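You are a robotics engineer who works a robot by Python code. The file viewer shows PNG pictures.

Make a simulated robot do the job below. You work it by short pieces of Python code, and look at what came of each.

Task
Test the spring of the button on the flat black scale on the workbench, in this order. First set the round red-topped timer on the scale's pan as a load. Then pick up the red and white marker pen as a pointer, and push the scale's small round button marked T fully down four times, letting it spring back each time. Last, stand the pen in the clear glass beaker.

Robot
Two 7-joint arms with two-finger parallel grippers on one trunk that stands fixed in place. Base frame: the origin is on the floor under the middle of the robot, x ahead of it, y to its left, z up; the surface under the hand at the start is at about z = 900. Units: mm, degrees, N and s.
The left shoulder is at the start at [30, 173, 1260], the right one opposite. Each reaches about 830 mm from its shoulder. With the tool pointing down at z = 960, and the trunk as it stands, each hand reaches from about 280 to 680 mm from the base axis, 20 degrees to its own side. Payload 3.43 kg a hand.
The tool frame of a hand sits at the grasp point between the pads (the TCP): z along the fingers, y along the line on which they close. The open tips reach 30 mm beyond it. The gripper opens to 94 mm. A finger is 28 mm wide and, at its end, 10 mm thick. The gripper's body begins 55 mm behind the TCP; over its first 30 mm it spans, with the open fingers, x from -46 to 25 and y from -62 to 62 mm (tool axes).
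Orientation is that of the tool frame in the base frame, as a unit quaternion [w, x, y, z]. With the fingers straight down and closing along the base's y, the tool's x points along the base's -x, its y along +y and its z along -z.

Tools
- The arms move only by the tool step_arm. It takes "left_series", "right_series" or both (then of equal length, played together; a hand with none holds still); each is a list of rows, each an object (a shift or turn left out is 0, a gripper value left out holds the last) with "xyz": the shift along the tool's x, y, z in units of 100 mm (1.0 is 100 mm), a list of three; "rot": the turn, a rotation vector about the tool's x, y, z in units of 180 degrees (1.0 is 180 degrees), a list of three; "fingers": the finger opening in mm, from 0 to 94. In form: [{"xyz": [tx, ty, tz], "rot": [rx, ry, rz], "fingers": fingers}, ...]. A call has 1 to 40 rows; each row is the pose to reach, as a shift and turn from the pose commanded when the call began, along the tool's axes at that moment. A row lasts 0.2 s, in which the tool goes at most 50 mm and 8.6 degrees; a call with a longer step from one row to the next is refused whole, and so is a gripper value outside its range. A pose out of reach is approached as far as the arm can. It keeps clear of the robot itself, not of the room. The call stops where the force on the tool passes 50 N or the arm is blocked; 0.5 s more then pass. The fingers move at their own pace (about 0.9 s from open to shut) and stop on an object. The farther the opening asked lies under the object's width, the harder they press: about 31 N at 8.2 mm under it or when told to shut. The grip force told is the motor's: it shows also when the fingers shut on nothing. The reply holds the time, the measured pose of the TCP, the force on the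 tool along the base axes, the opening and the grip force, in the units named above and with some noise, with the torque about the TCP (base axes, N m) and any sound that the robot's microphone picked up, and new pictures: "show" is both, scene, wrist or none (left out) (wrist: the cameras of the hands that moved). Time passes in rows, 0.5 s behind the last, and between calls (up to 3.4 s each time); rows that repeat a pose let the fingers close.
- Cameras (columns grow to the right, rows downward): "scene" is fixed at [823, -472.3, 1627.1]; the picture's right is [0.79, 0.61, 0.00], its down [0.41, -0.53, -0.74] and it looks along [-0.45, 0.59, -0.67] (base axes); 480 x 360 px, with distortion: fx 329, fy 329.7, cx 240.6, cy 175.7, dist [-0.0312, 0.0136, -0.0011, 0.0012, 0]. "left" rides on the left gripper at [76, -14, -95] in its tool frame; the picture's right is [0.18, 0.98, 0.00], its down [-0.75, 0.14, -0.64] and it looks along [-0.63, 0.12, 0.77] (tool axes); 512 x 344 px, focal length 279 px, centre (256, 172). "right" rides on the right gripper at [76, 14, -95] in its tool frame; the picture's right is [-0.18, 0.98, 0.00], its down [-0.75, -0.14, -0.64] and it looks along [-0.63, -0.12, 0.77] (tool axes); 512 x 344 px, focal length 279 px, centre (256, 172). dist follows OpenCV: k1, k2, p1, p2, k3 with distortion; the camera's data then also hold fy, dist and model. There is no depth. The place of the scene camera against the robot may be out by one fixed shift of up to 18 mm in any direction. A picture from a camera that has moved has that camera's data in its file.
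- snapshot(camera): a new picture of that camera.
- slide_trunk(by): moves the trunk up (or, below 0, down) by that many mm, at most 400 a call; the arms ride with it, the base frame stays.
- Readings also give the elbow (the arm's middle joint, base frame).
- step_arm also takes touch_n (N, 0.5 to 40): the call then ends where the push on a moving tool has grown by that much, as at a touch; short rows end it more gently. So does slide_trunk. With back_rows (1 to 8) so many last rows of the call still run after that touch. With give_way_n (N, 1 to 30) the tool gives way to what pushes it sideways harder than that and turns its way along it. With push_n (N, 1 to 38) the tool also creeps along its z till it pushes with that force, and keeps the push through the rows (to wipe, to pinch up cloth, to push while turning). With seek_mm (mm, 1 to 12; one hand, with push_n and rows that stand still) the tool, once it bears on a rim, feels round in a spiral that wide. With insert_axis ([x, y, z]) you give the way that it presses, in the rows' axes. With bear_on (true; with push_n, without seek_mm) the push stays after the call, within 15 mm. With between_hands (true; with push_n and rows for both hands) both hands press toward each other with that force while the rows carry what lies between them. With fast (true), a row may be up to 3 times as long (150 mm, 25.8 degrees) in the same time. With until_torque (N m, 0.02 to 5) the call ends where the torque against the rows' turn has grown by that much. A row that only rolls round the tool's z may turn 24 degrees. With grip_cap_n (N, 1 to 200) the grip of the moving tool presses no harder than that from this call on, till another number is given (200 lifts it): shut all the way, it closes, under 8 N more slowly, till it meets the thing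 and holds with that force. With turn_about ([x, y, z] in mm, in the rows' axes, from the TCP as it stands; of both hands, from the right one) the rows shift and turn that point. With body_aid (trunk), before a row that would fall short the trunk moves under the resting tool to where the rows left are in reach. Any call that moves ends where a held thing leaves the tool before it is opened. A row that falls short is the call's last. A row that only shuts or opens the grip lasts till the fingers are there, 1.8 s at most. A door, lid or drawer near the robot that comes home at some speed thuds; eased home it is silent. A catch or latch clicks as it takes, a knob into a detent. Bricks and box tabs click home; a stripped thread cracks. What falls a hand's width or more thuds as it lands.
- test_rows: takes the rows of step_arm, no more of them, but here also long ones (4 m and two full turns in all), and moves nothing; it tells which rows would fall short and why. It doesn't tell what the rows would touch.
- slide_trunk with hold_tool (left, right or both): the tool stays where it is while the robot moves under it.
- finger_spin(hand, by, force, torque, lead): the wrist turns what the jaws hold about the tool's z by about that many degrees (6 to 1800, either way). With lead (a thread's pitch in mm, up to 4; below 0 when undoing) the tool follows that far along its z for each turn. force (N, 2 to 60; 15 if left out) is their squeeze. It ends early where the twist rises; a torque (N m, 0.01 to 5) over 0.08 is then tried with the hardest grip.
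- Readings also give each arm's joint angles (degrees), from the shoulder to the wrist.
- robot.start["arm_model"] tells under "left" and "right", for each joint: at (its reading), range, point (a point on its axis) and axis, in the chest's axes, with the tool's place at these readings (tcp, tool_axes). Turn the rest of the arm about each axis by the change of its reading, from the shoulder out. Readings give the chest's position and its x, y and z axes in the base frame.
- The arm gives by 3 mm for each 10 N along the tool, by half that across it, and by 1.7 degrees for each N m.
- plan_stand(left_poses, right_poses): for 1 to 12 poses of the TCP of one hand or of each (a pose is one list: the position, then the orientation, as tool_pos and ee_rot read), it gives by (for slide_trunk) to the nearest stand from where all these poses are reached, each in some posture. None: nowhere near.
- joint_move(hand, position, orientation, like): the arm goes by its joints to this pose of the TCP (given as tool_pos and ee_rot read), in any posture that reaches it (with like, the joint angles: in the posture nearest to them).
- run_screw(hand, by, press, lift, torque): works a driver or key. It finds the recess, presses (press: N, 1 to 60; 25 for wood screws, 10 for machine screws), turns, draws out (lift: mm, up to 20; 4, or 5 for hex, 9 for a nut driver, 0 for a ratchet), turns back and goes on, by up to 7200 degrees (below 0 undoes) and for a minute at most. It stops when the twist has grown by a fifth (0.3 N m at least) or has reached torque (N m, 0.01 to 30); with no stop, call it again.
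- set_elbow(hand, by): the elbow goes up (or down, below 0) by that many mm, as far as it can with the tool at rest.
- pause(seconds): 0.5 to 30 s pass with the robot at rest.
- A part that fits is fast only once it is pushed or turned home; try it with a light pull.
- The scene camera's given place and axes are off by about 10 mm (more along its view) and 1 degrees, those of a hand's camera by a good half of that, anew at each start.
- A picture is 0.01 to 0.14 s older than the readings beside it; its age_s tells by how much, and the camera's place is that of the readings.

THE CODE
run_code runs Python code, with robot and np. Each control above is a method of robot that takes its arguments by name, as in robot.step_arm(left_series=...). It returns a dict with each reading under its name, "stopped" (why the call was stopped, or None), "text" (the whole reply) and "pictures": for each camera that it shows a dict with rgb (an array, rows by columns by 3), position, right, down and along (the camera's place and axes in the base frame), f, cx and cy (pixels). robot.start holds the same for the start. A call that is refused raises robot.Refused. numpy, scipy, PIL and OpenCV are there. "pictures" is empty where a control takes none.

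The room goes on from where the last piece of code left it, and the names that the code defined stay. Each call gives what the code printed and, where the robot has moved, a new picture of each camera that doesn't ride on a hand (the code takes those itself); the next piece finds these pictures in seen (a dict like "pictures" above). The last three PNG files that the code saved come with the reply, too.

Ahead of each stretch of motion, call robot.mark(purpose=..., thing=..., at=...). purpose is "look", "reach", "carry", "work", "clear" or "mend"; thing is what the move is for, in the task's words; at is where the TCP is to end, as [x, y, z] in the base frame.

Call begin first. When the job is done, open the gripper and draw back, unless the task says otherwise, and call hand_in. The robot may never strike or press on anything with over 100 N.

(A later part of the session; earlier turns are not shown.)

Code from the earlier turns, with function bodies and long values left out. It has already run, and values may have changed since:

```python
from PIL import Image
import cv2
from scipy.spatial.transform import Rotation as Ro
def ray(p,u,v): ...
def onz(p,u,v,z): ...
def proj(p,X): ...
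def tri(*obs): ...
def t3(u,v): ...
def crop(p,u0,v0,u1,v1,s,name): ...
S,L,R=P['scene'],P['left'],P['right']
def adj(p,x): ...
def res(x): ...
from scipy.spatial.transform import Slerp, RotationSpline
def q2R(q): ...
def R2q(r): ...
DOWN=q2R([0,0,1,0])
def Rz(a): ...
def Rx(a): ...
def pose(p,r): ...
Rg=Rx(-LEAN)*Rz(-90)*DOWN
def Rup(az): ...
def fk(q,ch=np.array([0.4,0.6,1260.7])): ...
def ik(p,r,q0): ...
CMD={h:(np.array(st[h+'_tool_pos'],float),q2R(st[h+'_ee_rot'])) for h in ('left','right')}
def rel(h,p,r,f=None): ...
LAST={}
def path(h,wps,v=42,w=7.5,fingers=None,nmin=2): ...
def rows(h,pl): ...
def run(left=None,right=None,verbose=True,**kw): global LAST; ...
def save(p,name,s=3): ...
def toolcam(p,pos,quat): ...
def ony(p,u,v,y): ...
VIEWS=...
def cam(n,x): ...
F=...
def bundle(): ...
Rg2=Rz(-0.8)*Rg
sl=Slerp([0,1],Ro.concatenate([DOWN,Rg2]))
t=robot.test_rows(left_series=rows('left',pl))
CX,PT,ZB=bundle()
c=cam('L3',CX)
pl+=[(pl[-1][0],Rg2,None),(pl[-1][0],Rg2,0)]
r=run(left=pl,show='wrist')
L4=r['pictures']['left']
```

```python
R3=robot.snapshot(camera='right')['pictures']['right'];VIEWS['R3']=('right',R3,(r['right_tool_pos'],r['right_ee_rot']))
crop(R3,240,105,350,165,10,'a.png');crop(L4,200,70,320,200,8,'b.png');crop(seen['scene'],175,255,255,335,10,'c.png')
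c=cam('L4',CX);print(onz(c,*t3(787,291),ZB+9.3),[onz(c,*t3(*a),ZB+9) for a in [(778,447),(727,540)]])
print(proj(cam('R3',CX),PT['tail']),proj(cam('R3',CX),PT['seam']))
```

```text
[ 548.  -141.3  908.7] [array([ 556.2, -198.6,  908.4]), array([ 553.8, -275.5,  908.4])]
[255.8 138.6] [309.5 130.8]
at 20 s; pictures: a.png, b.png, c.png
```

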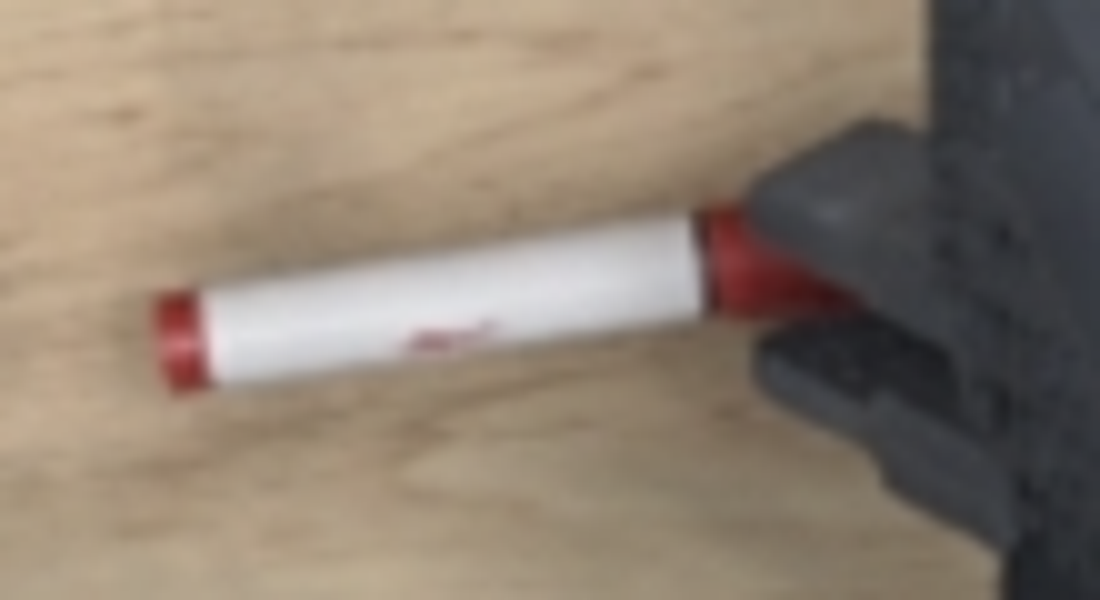

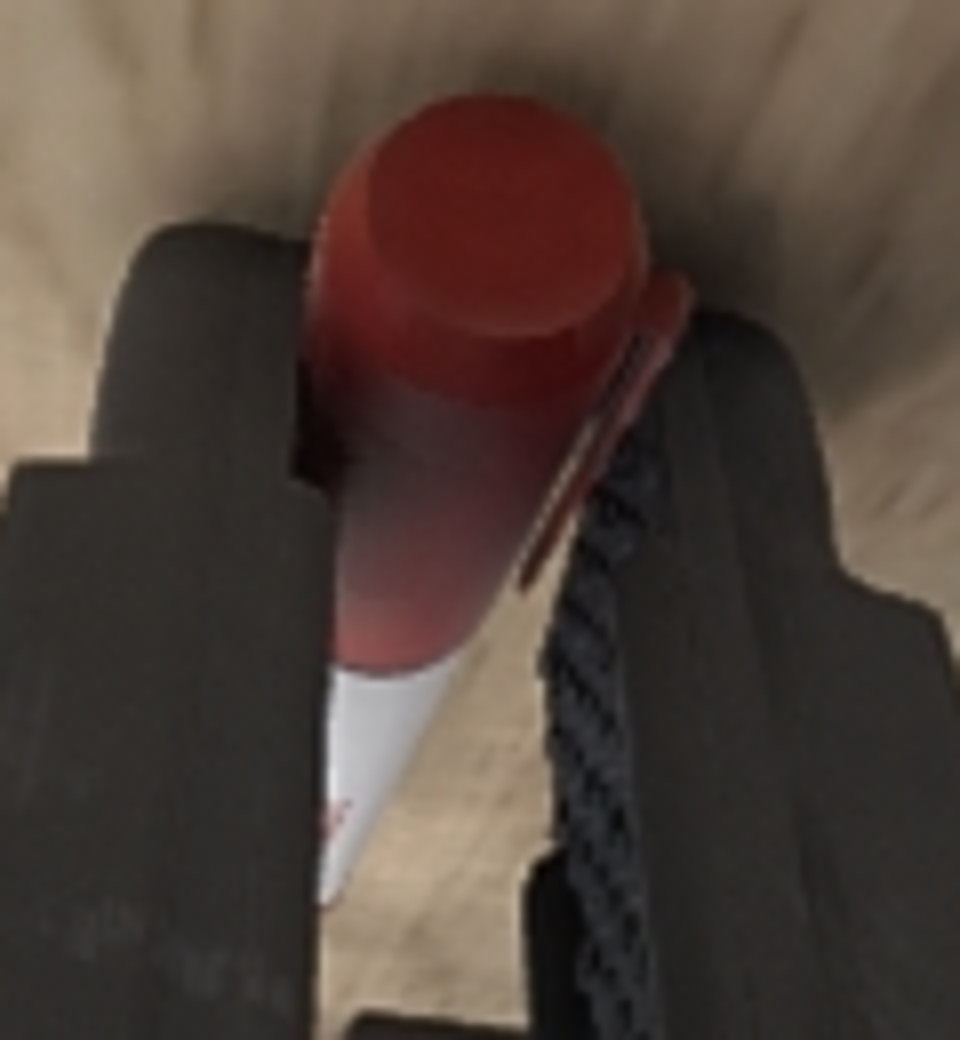

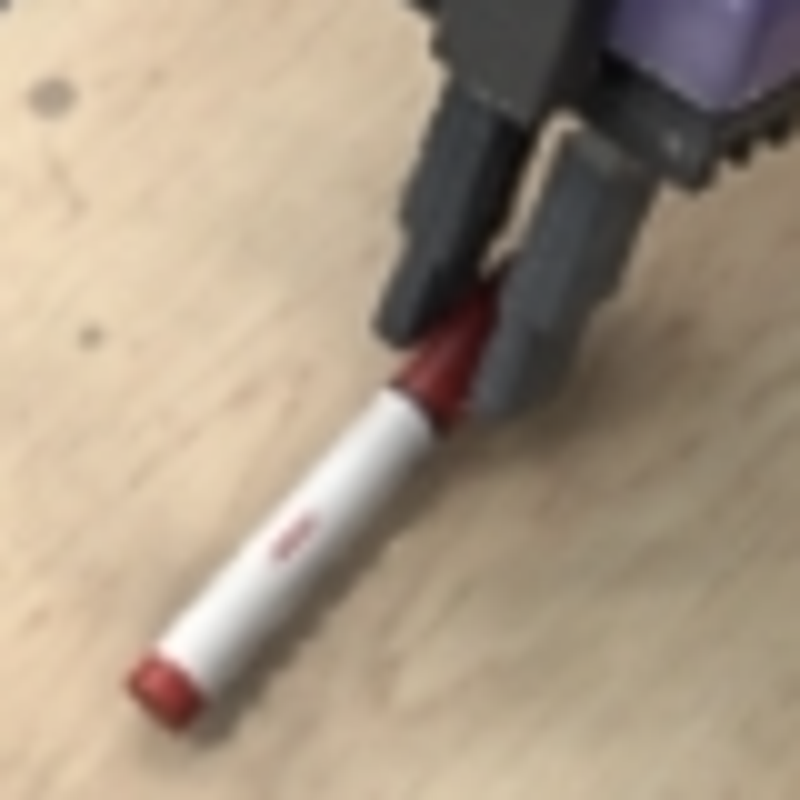

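```python
pg=np.array(r['left_tool_pos']);rg=q2R(r['left_ee_rot'])
TIP=rg.inv().apply(np.array([547.2,-277.5,908.4])-pg);TOP=rg.inv().apply(np.array([549.3,-142.3,908.7])-pg);print(TIP,TOP)
BTN=np.array([468.8,18.2,920.7])
CMD['left']=(pg.copy(),Rg2)
Rp=Rup(12)
hover=BTN+[0,0,20]-Rp.apply(TIP);print(hover)
sl=Slerp([0,1],Ro.concatenate([Rg2,Rp]))
pl=path('left',[(pg+[0,5,40],Rg2),([525,-75,1065],sl(.4)),([480,-5,1095],sl(.85)),(hover,Rp)])
for p,rr,_ in pl:print(p,'tip',p+rr.apply(TIP),'cam',p+rr.apply([76,-14,-95]),'wrist',p+rr.apply([0,0,-205]))
print(robot.test_rows(left_series=rows('left',pl))['text'])
```

```text
[-88.3  -1.9  88.9] [25.1 -1.7 15.2]
[ 443.4   10.8 1063.2]
[ 550.7 -154.   946.6] tip [ 547.  -276.5  920.2] cam [538.3 -38.4 984.9] wrist [ 552.3  -42.4 1118.6]
[ 550.7 -149.9  975.7] tip [ 546.9 -272.3  949. ] cam [ 538.4  -34.3 1014.1] wrist [ 552.2  -38.6 1147.8]
[ 549.3 -140.4 1000.2] tip [ 538.9 -259.3  961.8] cam [ 542.3  -28.1 1048.5] wrist [ 545.   -45.4 1181.8]
[ 545.6 -127.4 1020.5] tip [ 529.9 -241.2  970.3] cam [ 542.8  -19.7 1078.7] wrist [ 533.7  -49.  1209.6]
[ 540.4 -112.4 1037.1] tip [ 520.7 -219.6  975.3] cam [ 540.6  -10.4 1104.9] wrist [ 519.1  -50.6 1231.4]
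[ 534.4  -96.9 1050.3] tip [ 512.1 -196.2  977.3] cam [ 536.5   -1.7 1127.4] wrist [ 502.2  -51.2 1247.6]
[ 528.2  -82.2 1060.5] tip [ 504.7 -172.6  976.9] cam [ 530.9    5.2 1146.2] wrist [ 483.8  -52.  1258.4]
[ 522.5  -69.5 1068.3] tip [ 499.4 -149.9  975. ] cam [ 524.6    9.4 1162. ] wrist [ 464.7  -53.8 1264.4]
[ 516.9  -57.3 1075.5] tip [ 495.6 -127.   973.5] cam [ 517.2   12.5 1176.1] wrist [ 445.   -54.7 1267.4]
[ 511.1  -45.3 1081.9] tip [ 493.  -103.7  972.5] cam [ 508.3   15.  1188.5] wrist [ 424.5  -54.3 1267.6]
[ 504.6  -33.7 1087.5] tip [491.2 -80.4 972. ] cam [ 497.6   16.8 1198.8] wrist [ 403.1  -52.5 1264.6]
[ 497.1  -22.7 1091.7] tip [489.6 -57.7 971.6] cam [ 485.    18.  1206.5] wrist [ 380.9  -49.4 1258.4]
[ 488.4  -12.5 1094.3] tip [488.  -36.  971.2] cam [ 470.1   18.5 1211.3] wrist [ 357.6  -44.9 1248.9]
[ 477.9   -3.4 1094.6] tip [485.6 -15.7 970.1] cam [ 452.6   18.4 1212.4] wrist [ 333.3  -39.2 1235.5]
[ 461.5    4.5 1081.9] tip [478.2   2.9 957.7] cam [ 428.6   17.5 1199.1] wrist [ 304.1  -32.4 1207.9]
[ 448.     9.3 1067.9] tip [471.2  14.5 944.8] cam [ 409.5   16.8 1183.9] wrist [ 282.4  -26.9 1183.2]
[ 443.4   10.8 1063.2] tip [468.8  18.2 940.7] cam [ 403.    16.5 1178.7] wrist [ 275.2  -24.9 1174.8]
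every row is in reach
at 20 s; pictures: scene
```

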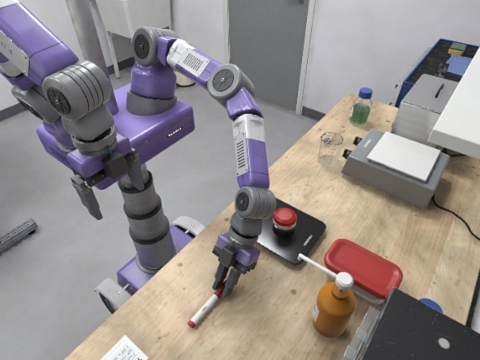

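```python
hover=BTN+[0,0,14]-Rp.apply(TIP)
pl=path('left',[(pg+[0,5,40],Rg2),([525,-72,1065],sl(.4)),([478,-3,1090],sl(.85)),(hover,Rp)])
robot.mark(purpose='carry',thing='red and white marker pen',at=hover.tolist())
r=run(left=pl)
def grab(tag,r):
    out={}
    for c,k in (('left','L'),('right','R'),('scene','S')):
        p=robot.snapshot(camera=c)['pictures'][c];out[k]=p
        VIEWS[k+tag]=(c,p,None if c=='scene' else (r[c+'_tool_pos'],r[c+'_ee_rot']))
    return out
g=grab('5',r)
crop(g['L'],200,70,320,230,7,'a.png');crop(g['R'],422,20,512,110,10,'b.png');crop(g['S'],205,160,285,240,12,'c.png')
```

```text
clock: 23.7
left_tool_pos: [444.5, 10.4, 1054.8]
left_ee_rot: [-0.05, 0.874, 0.092, 0.475]
left_ft_force: [0.2, -0.3, 0.5]
left_moment: [-0.04, -0.03, 0.0]
left_opening: 19.1
left_finger_force: 31.3
left_joint angles: [-48.0, 59.8, -16.0, 129.3, -126.4, 55.7, -5.8]
left_elbow: [234.8, 17.2, 1457.7]
right_tool_pos: [370.5, -251.8, 1200.5]
right_ee_rot: [0.0, 0.001, 1.0, 0.001]
right_ft_force: [-0.9, -0.2, 0.0]
right_moment: [0.02, -0.03, -0.01]
right_opening: 87.6
right_finger_force: 0.0
right_joint angles: [-1.0, 8.5, -5.6, 118.8, -23.9, 53.6, 10.1]
right_elbow: [112.3, -283.9, 1553.0]
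left joints allow a turn about the tool's z of: [150.0, -250.0]
trunk travel left (down, up): [-378.0, 32.0]
chest position: [0.1, -0.4, 1261.6]
chest axes: [[1.0, 0.0, 0.0], [0.0, 1.0, 0.0], [0.0, 0.0, 1.0]]
at 24 s; pictures: scene, a.png, b.png, c.png
```

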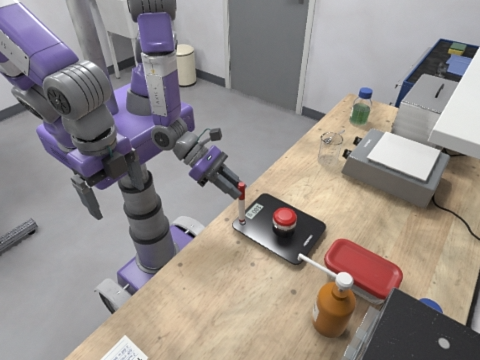

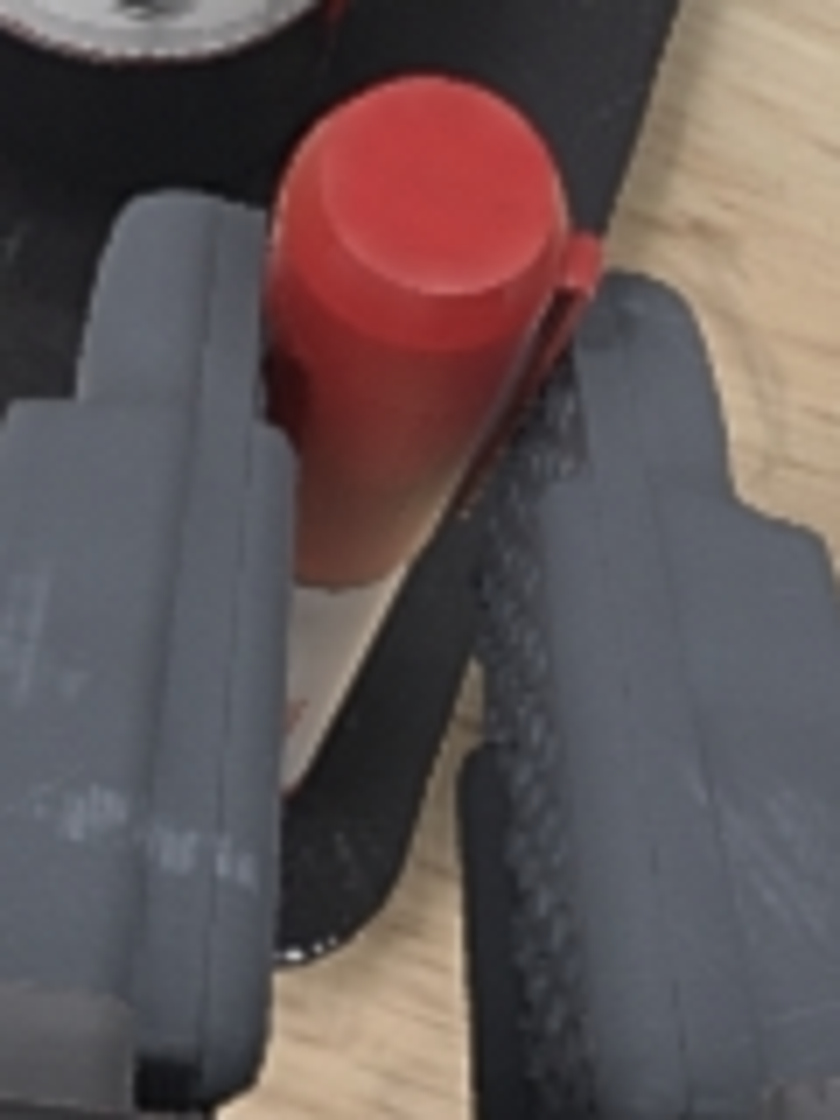

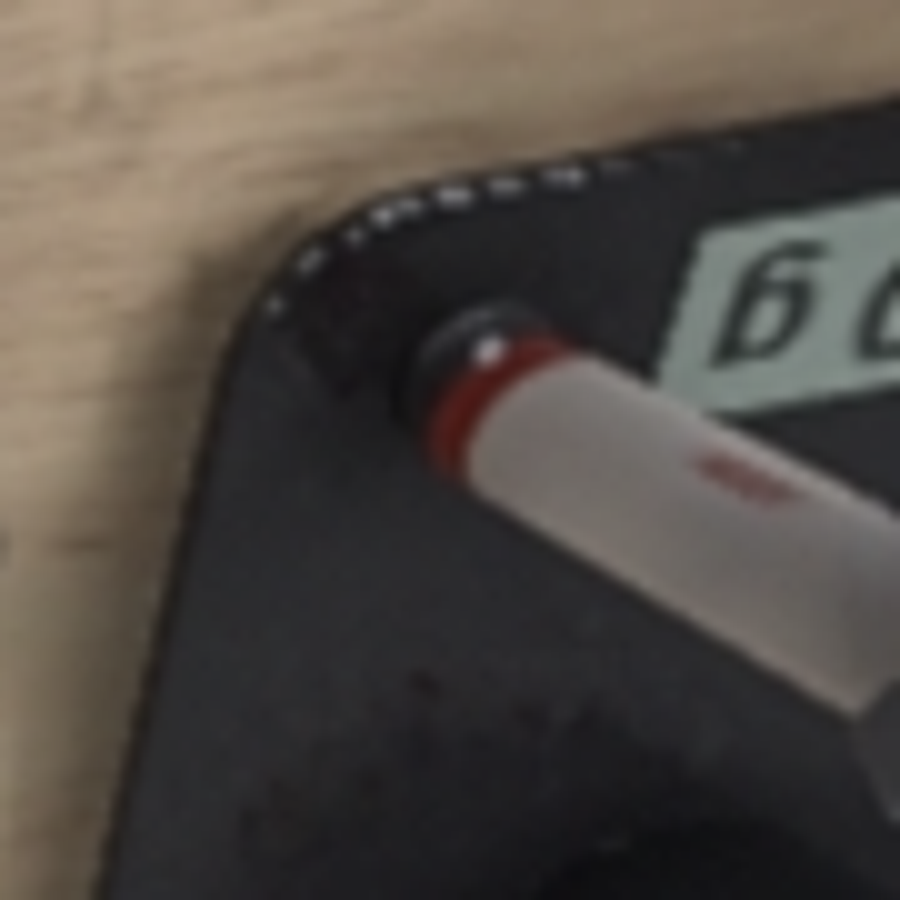

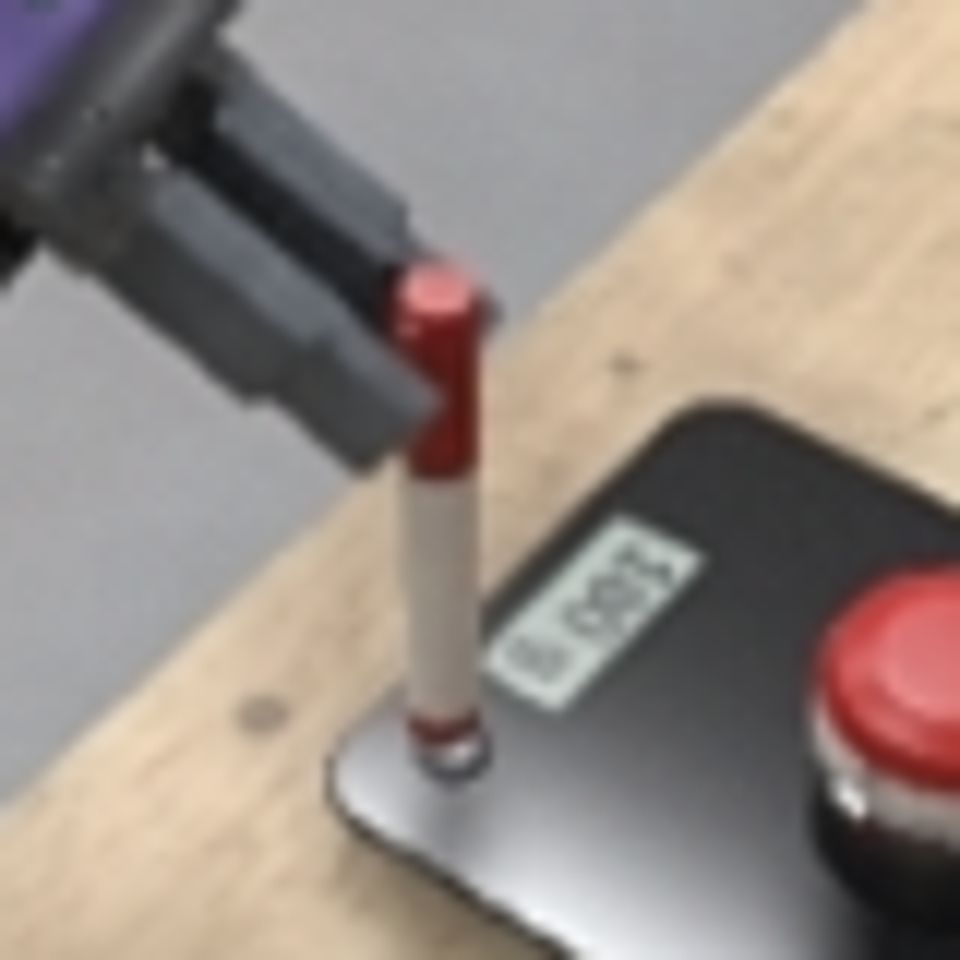

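```python
def avg(c,n=6):
    ps=[robot.snapshot(camera=c)['pictures'][c] for _ in range(n)];q=dict(ps[0]);q['rgb']=np.mean([p['rgb'] for p in ps],0).round().astype(np.uint8);return q
def circ(X,rad,n=60):
    a=np.linspace(0,2*np.pi,n);return np.array(X)+rad*np.c_[np.cos(a),np.sin(a),0*a]
def over(p,c,box,s,curves,name,gam=1):
    im=Image.fromarray(p['rgb']).crop(box);im=np.array(im.resize((im.width*s,im.height*s),Image.BICUBIC));im=(255*(im/255.)**gam).astype(np.uint8)
    for cv,col in curves:
        for X in cv:
            u=(proj(c,X)+.5-box[:2])*s;cv2.circle(im,(int(u[0]),int(u[1])),1,col,-1)
    Image.fromarray(im).save(name)
pt=np.array(r['left_tool_pos']);rt=q2R(r['left_ee_rot']);tip=pt+rt.apply(TIP);top=pt+rt.apply(TOP);print(tip,top)
cR,cS,cL=cam('R5',CX),cam('S5',CX),cam('L5',CX)
print('tail',tri((cR,422+50.0-.5,20+40.3-.5),(cS,205+445/12-.5,160+718/12-.5)),'btn',tri((cR,422+48.2-.5,20+37.7-.5),(cS,205+453/12-.5,160+745/12-.5)))
print('top',tri((cL,200+442/7-.5,70+186/7-.5),(cS,205+437/12-.5,160+288/12-.5)))
AR,AS,AL=avg('right'),avg('scene'),avg('left')
cv=[(circ(BTN,8.7),(0,255,0)),(circ(tip,8),(255,255,0)),(circ(tip+[0,0,40],8.5),(0,255,255)),(circ(top,7),(0,255,255))]
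over(AR,cR,(452,40,512,90),18,cv,'a.png',.6);over(AS,cS,(225,178,265,232),18,cv,'b.png');over(AL,cL,(220,150,280,215),14,cv,'c.png',.5)
```

```text
[470.   17.8 932.3] [ 470.    17.5 1067.5]
tail (array([467.7,  14.8, 931.5]), [0.6, 0.6]) btn (array([468.4,  17.6, 921. ]), [0.2, 0.2])
top (array([ 466.5,   16.4, 1066.6]), [1.6, 1.6])
at 24 s; pictures: a.png, b.png, c.png
```

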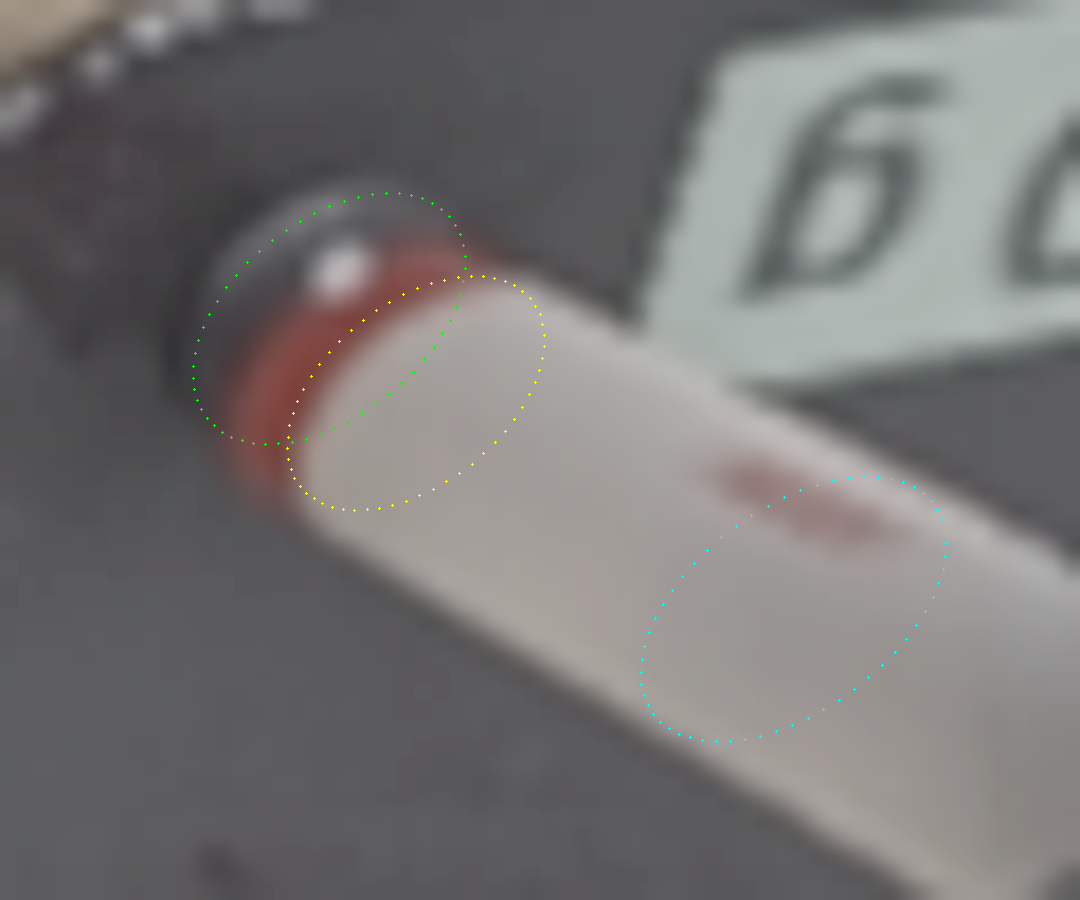

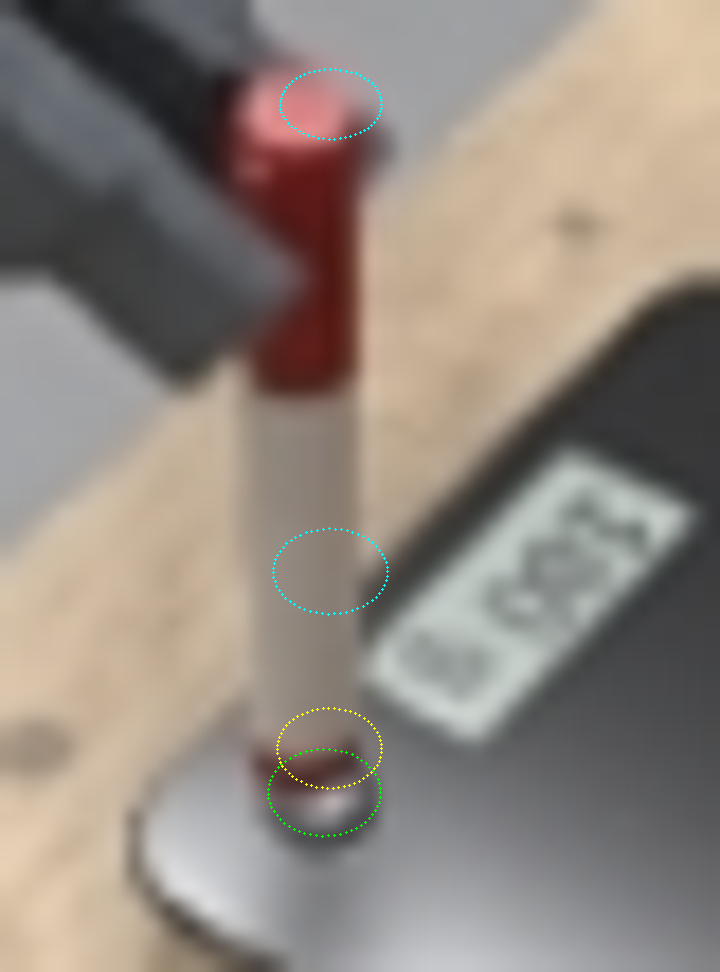

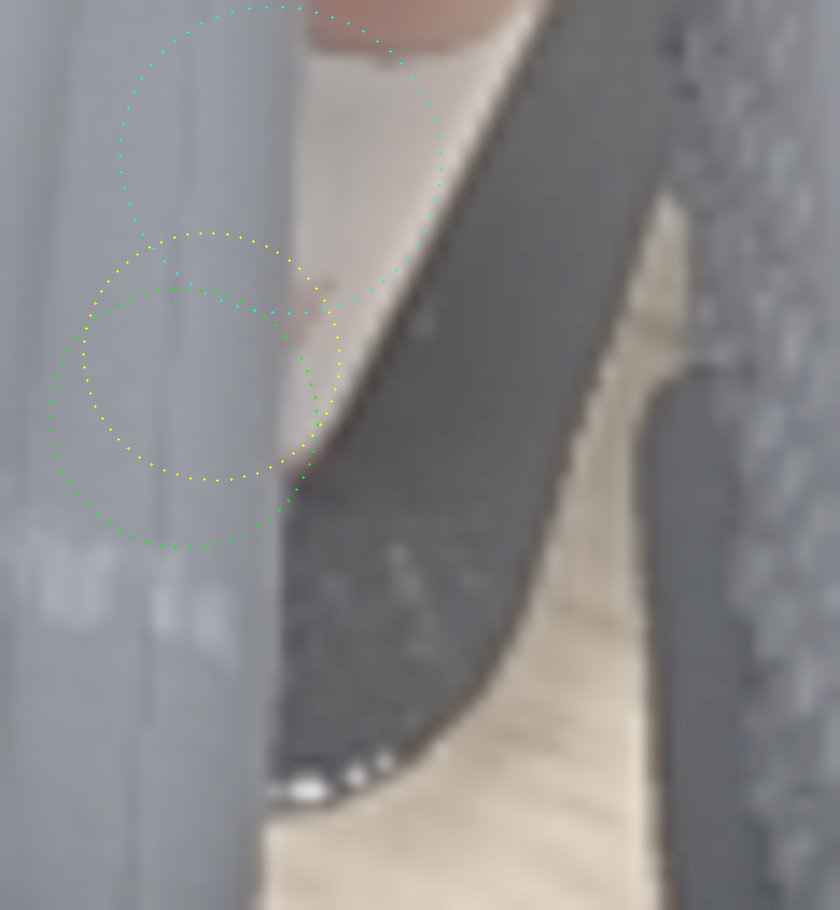

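```python
H0=CMD['left'][0]+[1.0,2.2,0]
def at(d): return (H0-[0,0,d],Rp,None)
robot.mark(purpose='work',thing="scale's button marked T",at=(pt+[1,2.2,-14]).tolist())
def brief(r): print(r['stopped'],r['clock'],r['left_tool_pos'],r['left_ft_force'],r.get('left_mean force'),r['left_moment'],r['left_opening'],[l for l in r['text'].split('\n') if not l.startswith(('left','right','chest','trunk','clock'))])
def look():
    g={k:robot.snapshot(camera=c)['pictures'][c] for c,k in (('left','L'),('right','R'),('scene','S'))}
    a=Image.fromarray(g['L']['rgb']).crop((200,70,320,230)).resize((480,640),Image.BICUBIC)
    b=Image.fromarray((255*(g['R']['rgb']/255.)**.65).astype(np.uint8)).crop((448,30,512,94)).resize((640,640),Image.BICUBIC)
    c=Image.fromarray(g['S']['rgb']).crop((222,172,274,236)).resize((520,640),Image.BICUBIC)
    o=Image.new('RGB',(1640,640));o.paste(a,(0,0));o.paste(b,(480,0));o.paste(c,(1120,0));return o,g
r=run(left=[at(d) for d in (3,6.5,9,10.5,11.5,11.5,11.5)],verbose=False);brief(r)
o,g1=look();o.save('a.png')
```

```text
None 25.2 [444.4, 13.5, 1043.8] [-0.1, 0.3, -0.3] [-0.27, -0.07, -0.17] [0.03, -0.03, 0.02] 19.1 []
at 25 s; pictures: scene, a.png
```

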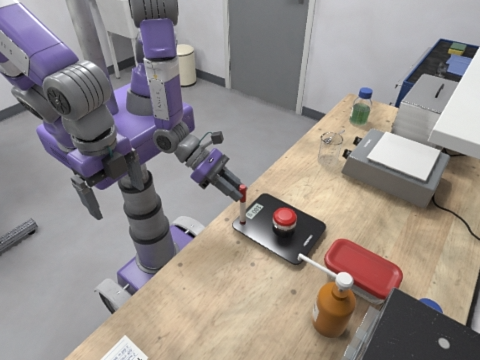

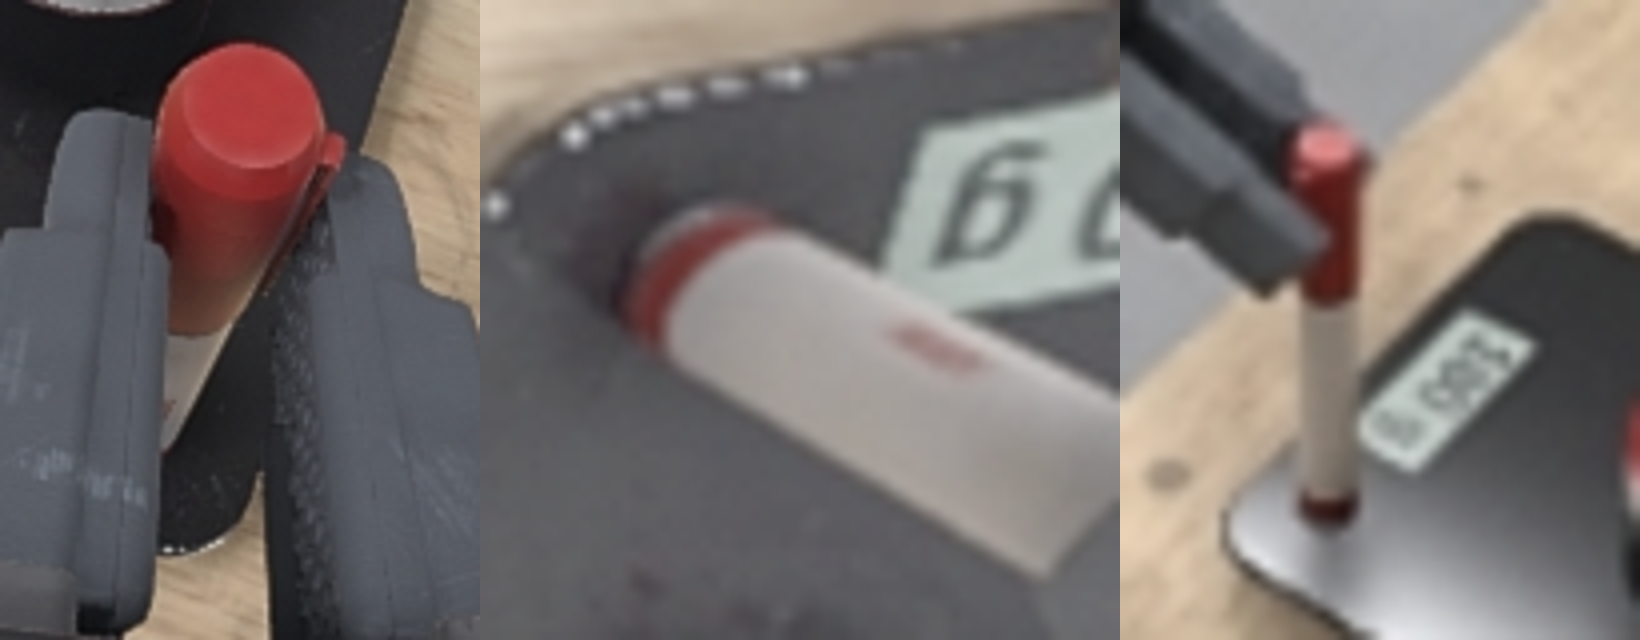

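```python
r=run(left=[at(d) for d in (13,14.5,14.5,14.5)],verbose=False);brief(r)
o,g2=look();o.save('a.png')
```

```text
None 26.1 [445.3, 12.3, 1041.9] [0.1, -0.8, 0.8] [0.03, -0.15, 0.98] [0.03, -0.01, 0.03] 19.1 []
at 26 s; pictures: scene, a.png
```

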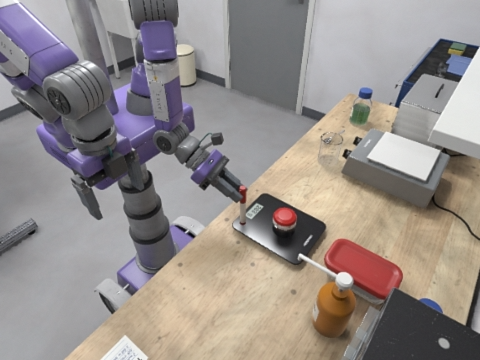

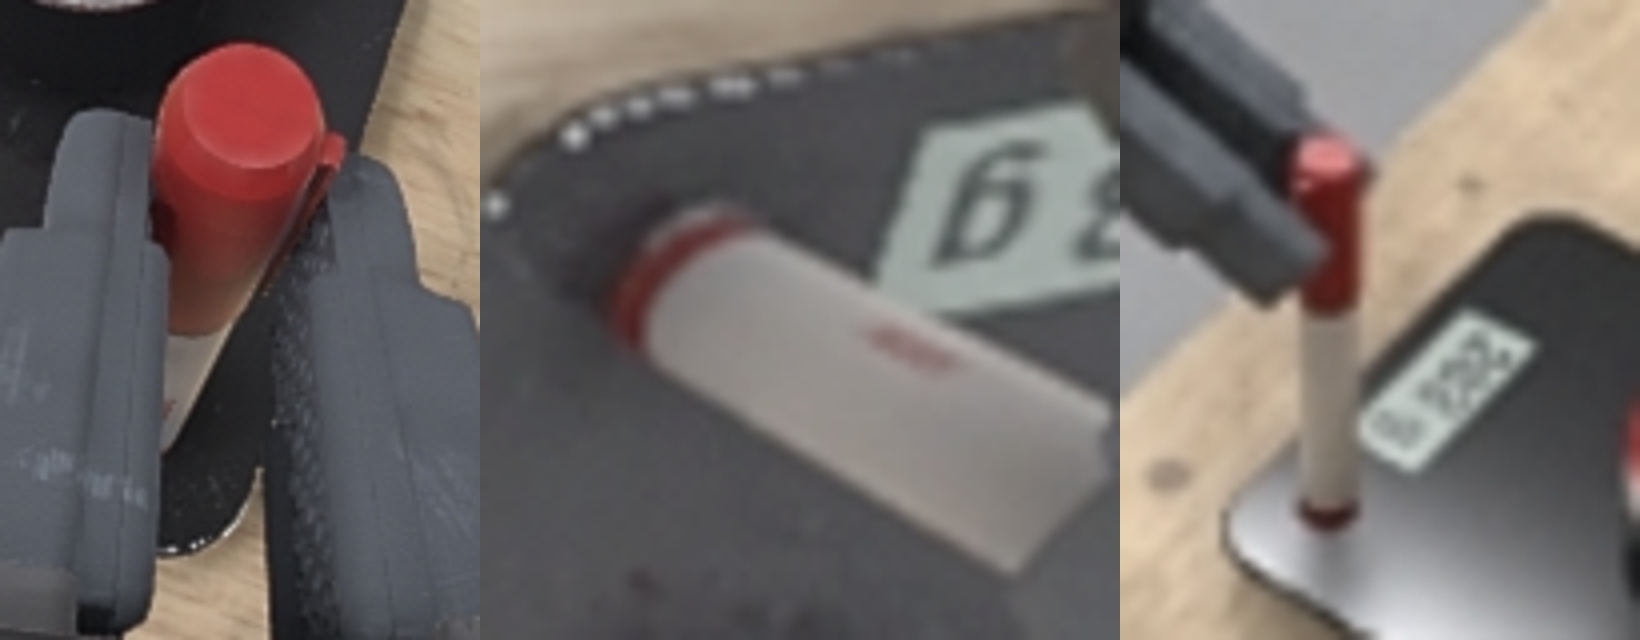

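```python
r=run(left=[at(d) for d in (15.8,17,17,17)],verbose=False);brief(r)
o,g3=look();o.save('a.png')
```

```text
None 27.0 [444.6, 12.2, 1040.2] [0.1, -0.3, 4.8] [-0.25, 0.08, 4.12] [0.07, -0.11, 0.03] 19.1 ['heard: click']
at 27 s; pictures: scene, a.png
```

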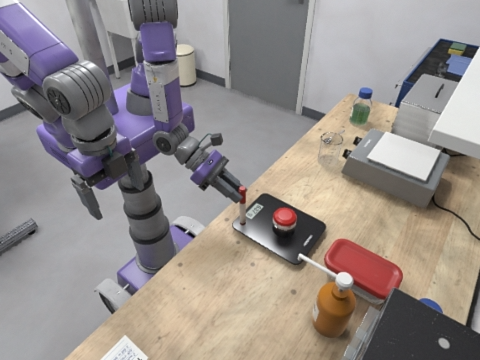

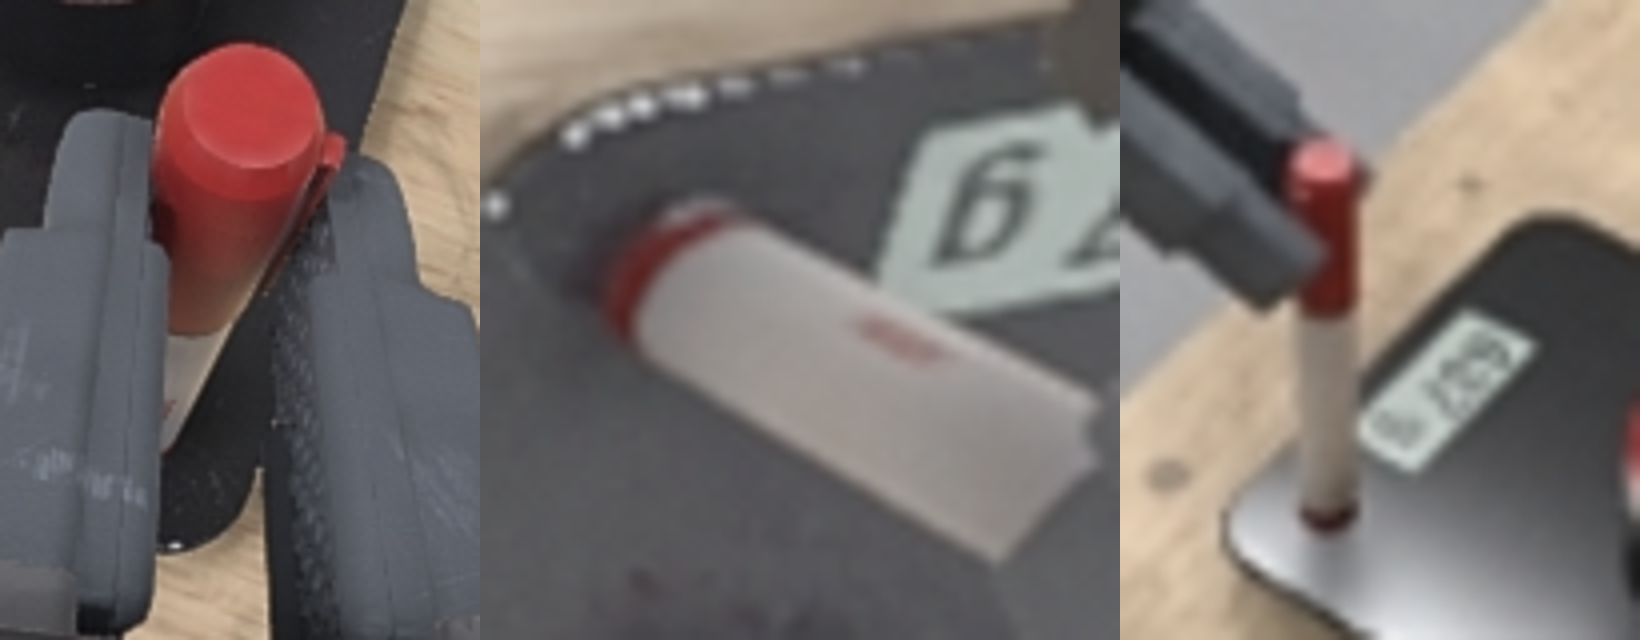

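```python
r=run(left=[at(d) for d in (18.3,18.3,18.3)],verbose=False);brief(r)
o,g4=look();o.save('a.png')
```

```text
None 27.7 [444.6, 12.3, 1040.1] [-0.6, -0.5, 7.3] [-1.47, -0.04, 8.47] [0.08, -0.01, 0.01] 19.1 []
at 28 s; pictures: scene, a.png
```

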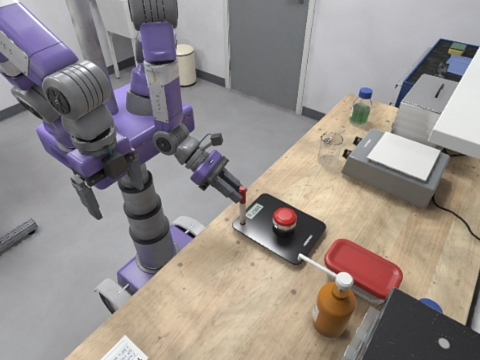

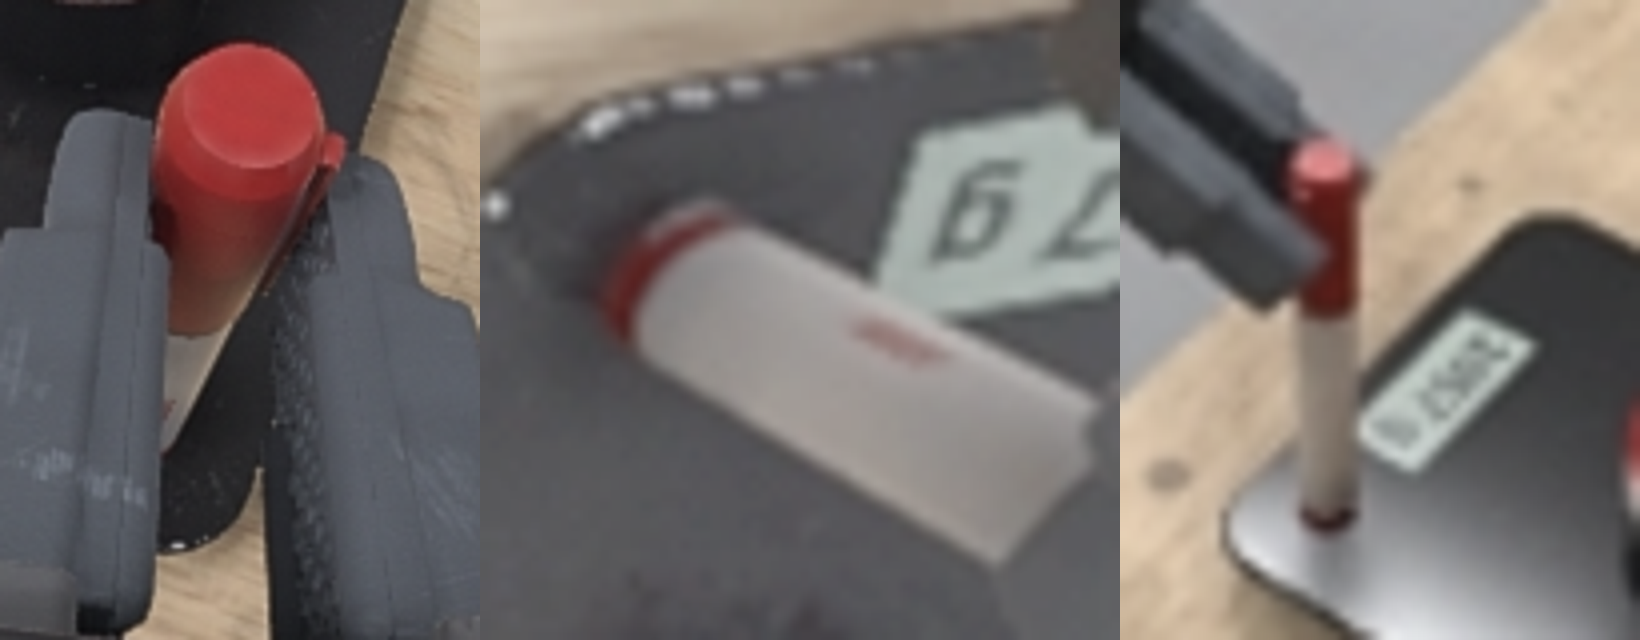

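```python
H0=H0+[-0.3,0.5,0]
STROKE=(13,7,4.5,4.5,7,11.5,15,17.2,18.3,18.3,18.3)
r=run(left=[at(d) for d in STROKE],verbose=False);brief(r)
o,g5=look();o.save('a.png')
```

```text
None 30.0 [445.1, 13.9, 1038.8] [-0.3, -0.1, 5.6] [-0.89, 0.37, 5.87] [0.04, -0.05, 0.0] 19.1 ['heard: click']
at 30 s; pictures: scene, a.png
```

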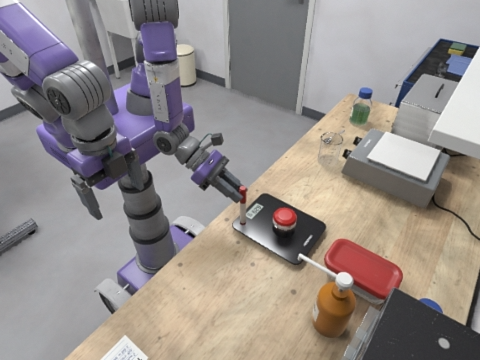

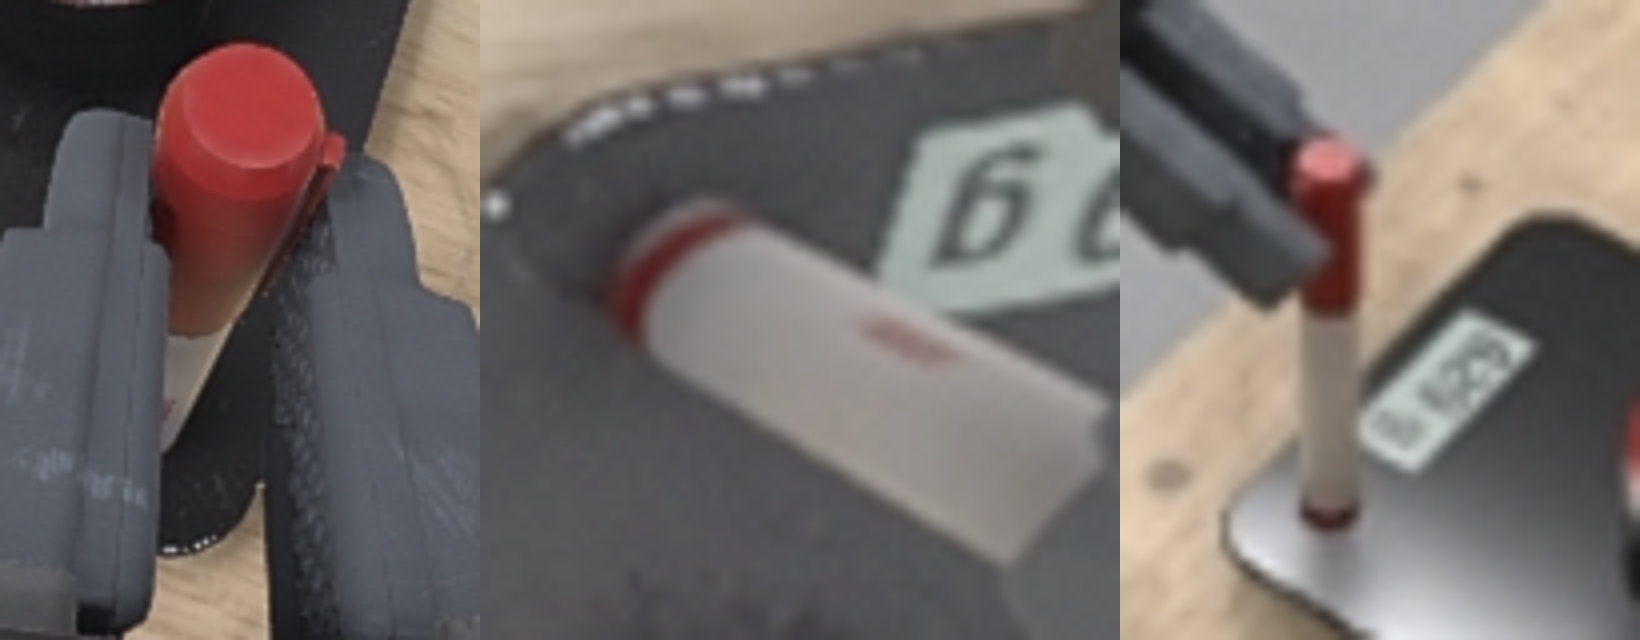

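```python
STROKE=(13,7,4.5,4.5,7,11.5,15,17.4,18.7,18.7,18.7)
r=run(left=[at(d) for d in STROKE],verbose=False);brief(r)
o,g6=look();o.save('a.png')
```

```text
None 32.3 [443.8, 12.4, 1039.2] [-0.2, -0.5, 7.0] [-0.31, -0.85, 6.85] [-0.03, -0.14, -0.01] 19.1 ['heard: click']
at 32 s; pictures: scene, a.png
```

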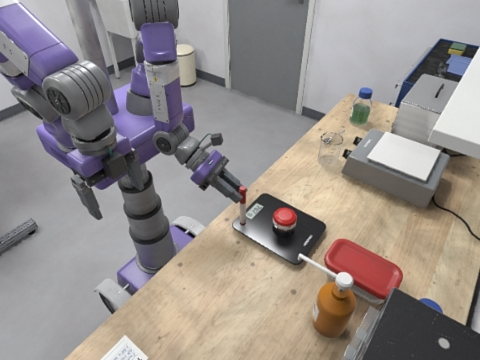

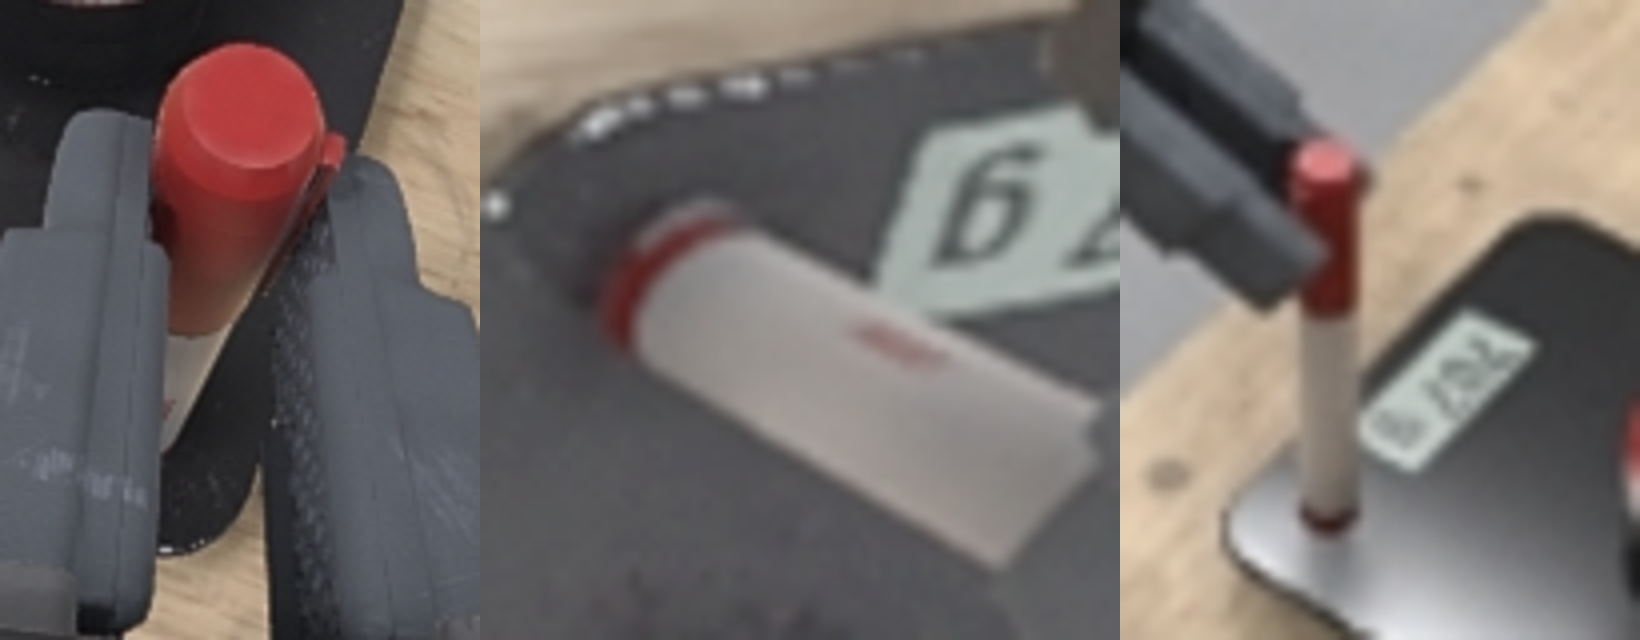

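```python
r=run(left=[at(d) for d in STROKE],verbose=False);brief(r)
o,g7=look();o.save('a.png')
rim=PT['rim'];cv=[(circ(rim,34),(255,0,0)),(circ([rim[0],rim[1],ZB],33),(0,0,255))]
over(AS,cam('S',CX),(305,120,360,180),16,cv,'b.png');over(L,cam('L',CX),(345,50,435,140),11,cv,'c.png')
```

```text
None 34.6 [443.7, 11.9, 1039.2] [-1.7, -0.4, 8.1] [-1.17, 0.21, 8.07] [0.1, -0.07, 0.02] 19.1 ['heard: click']
at 35 s; pictures: scene, a.png, b.png, c.png
```

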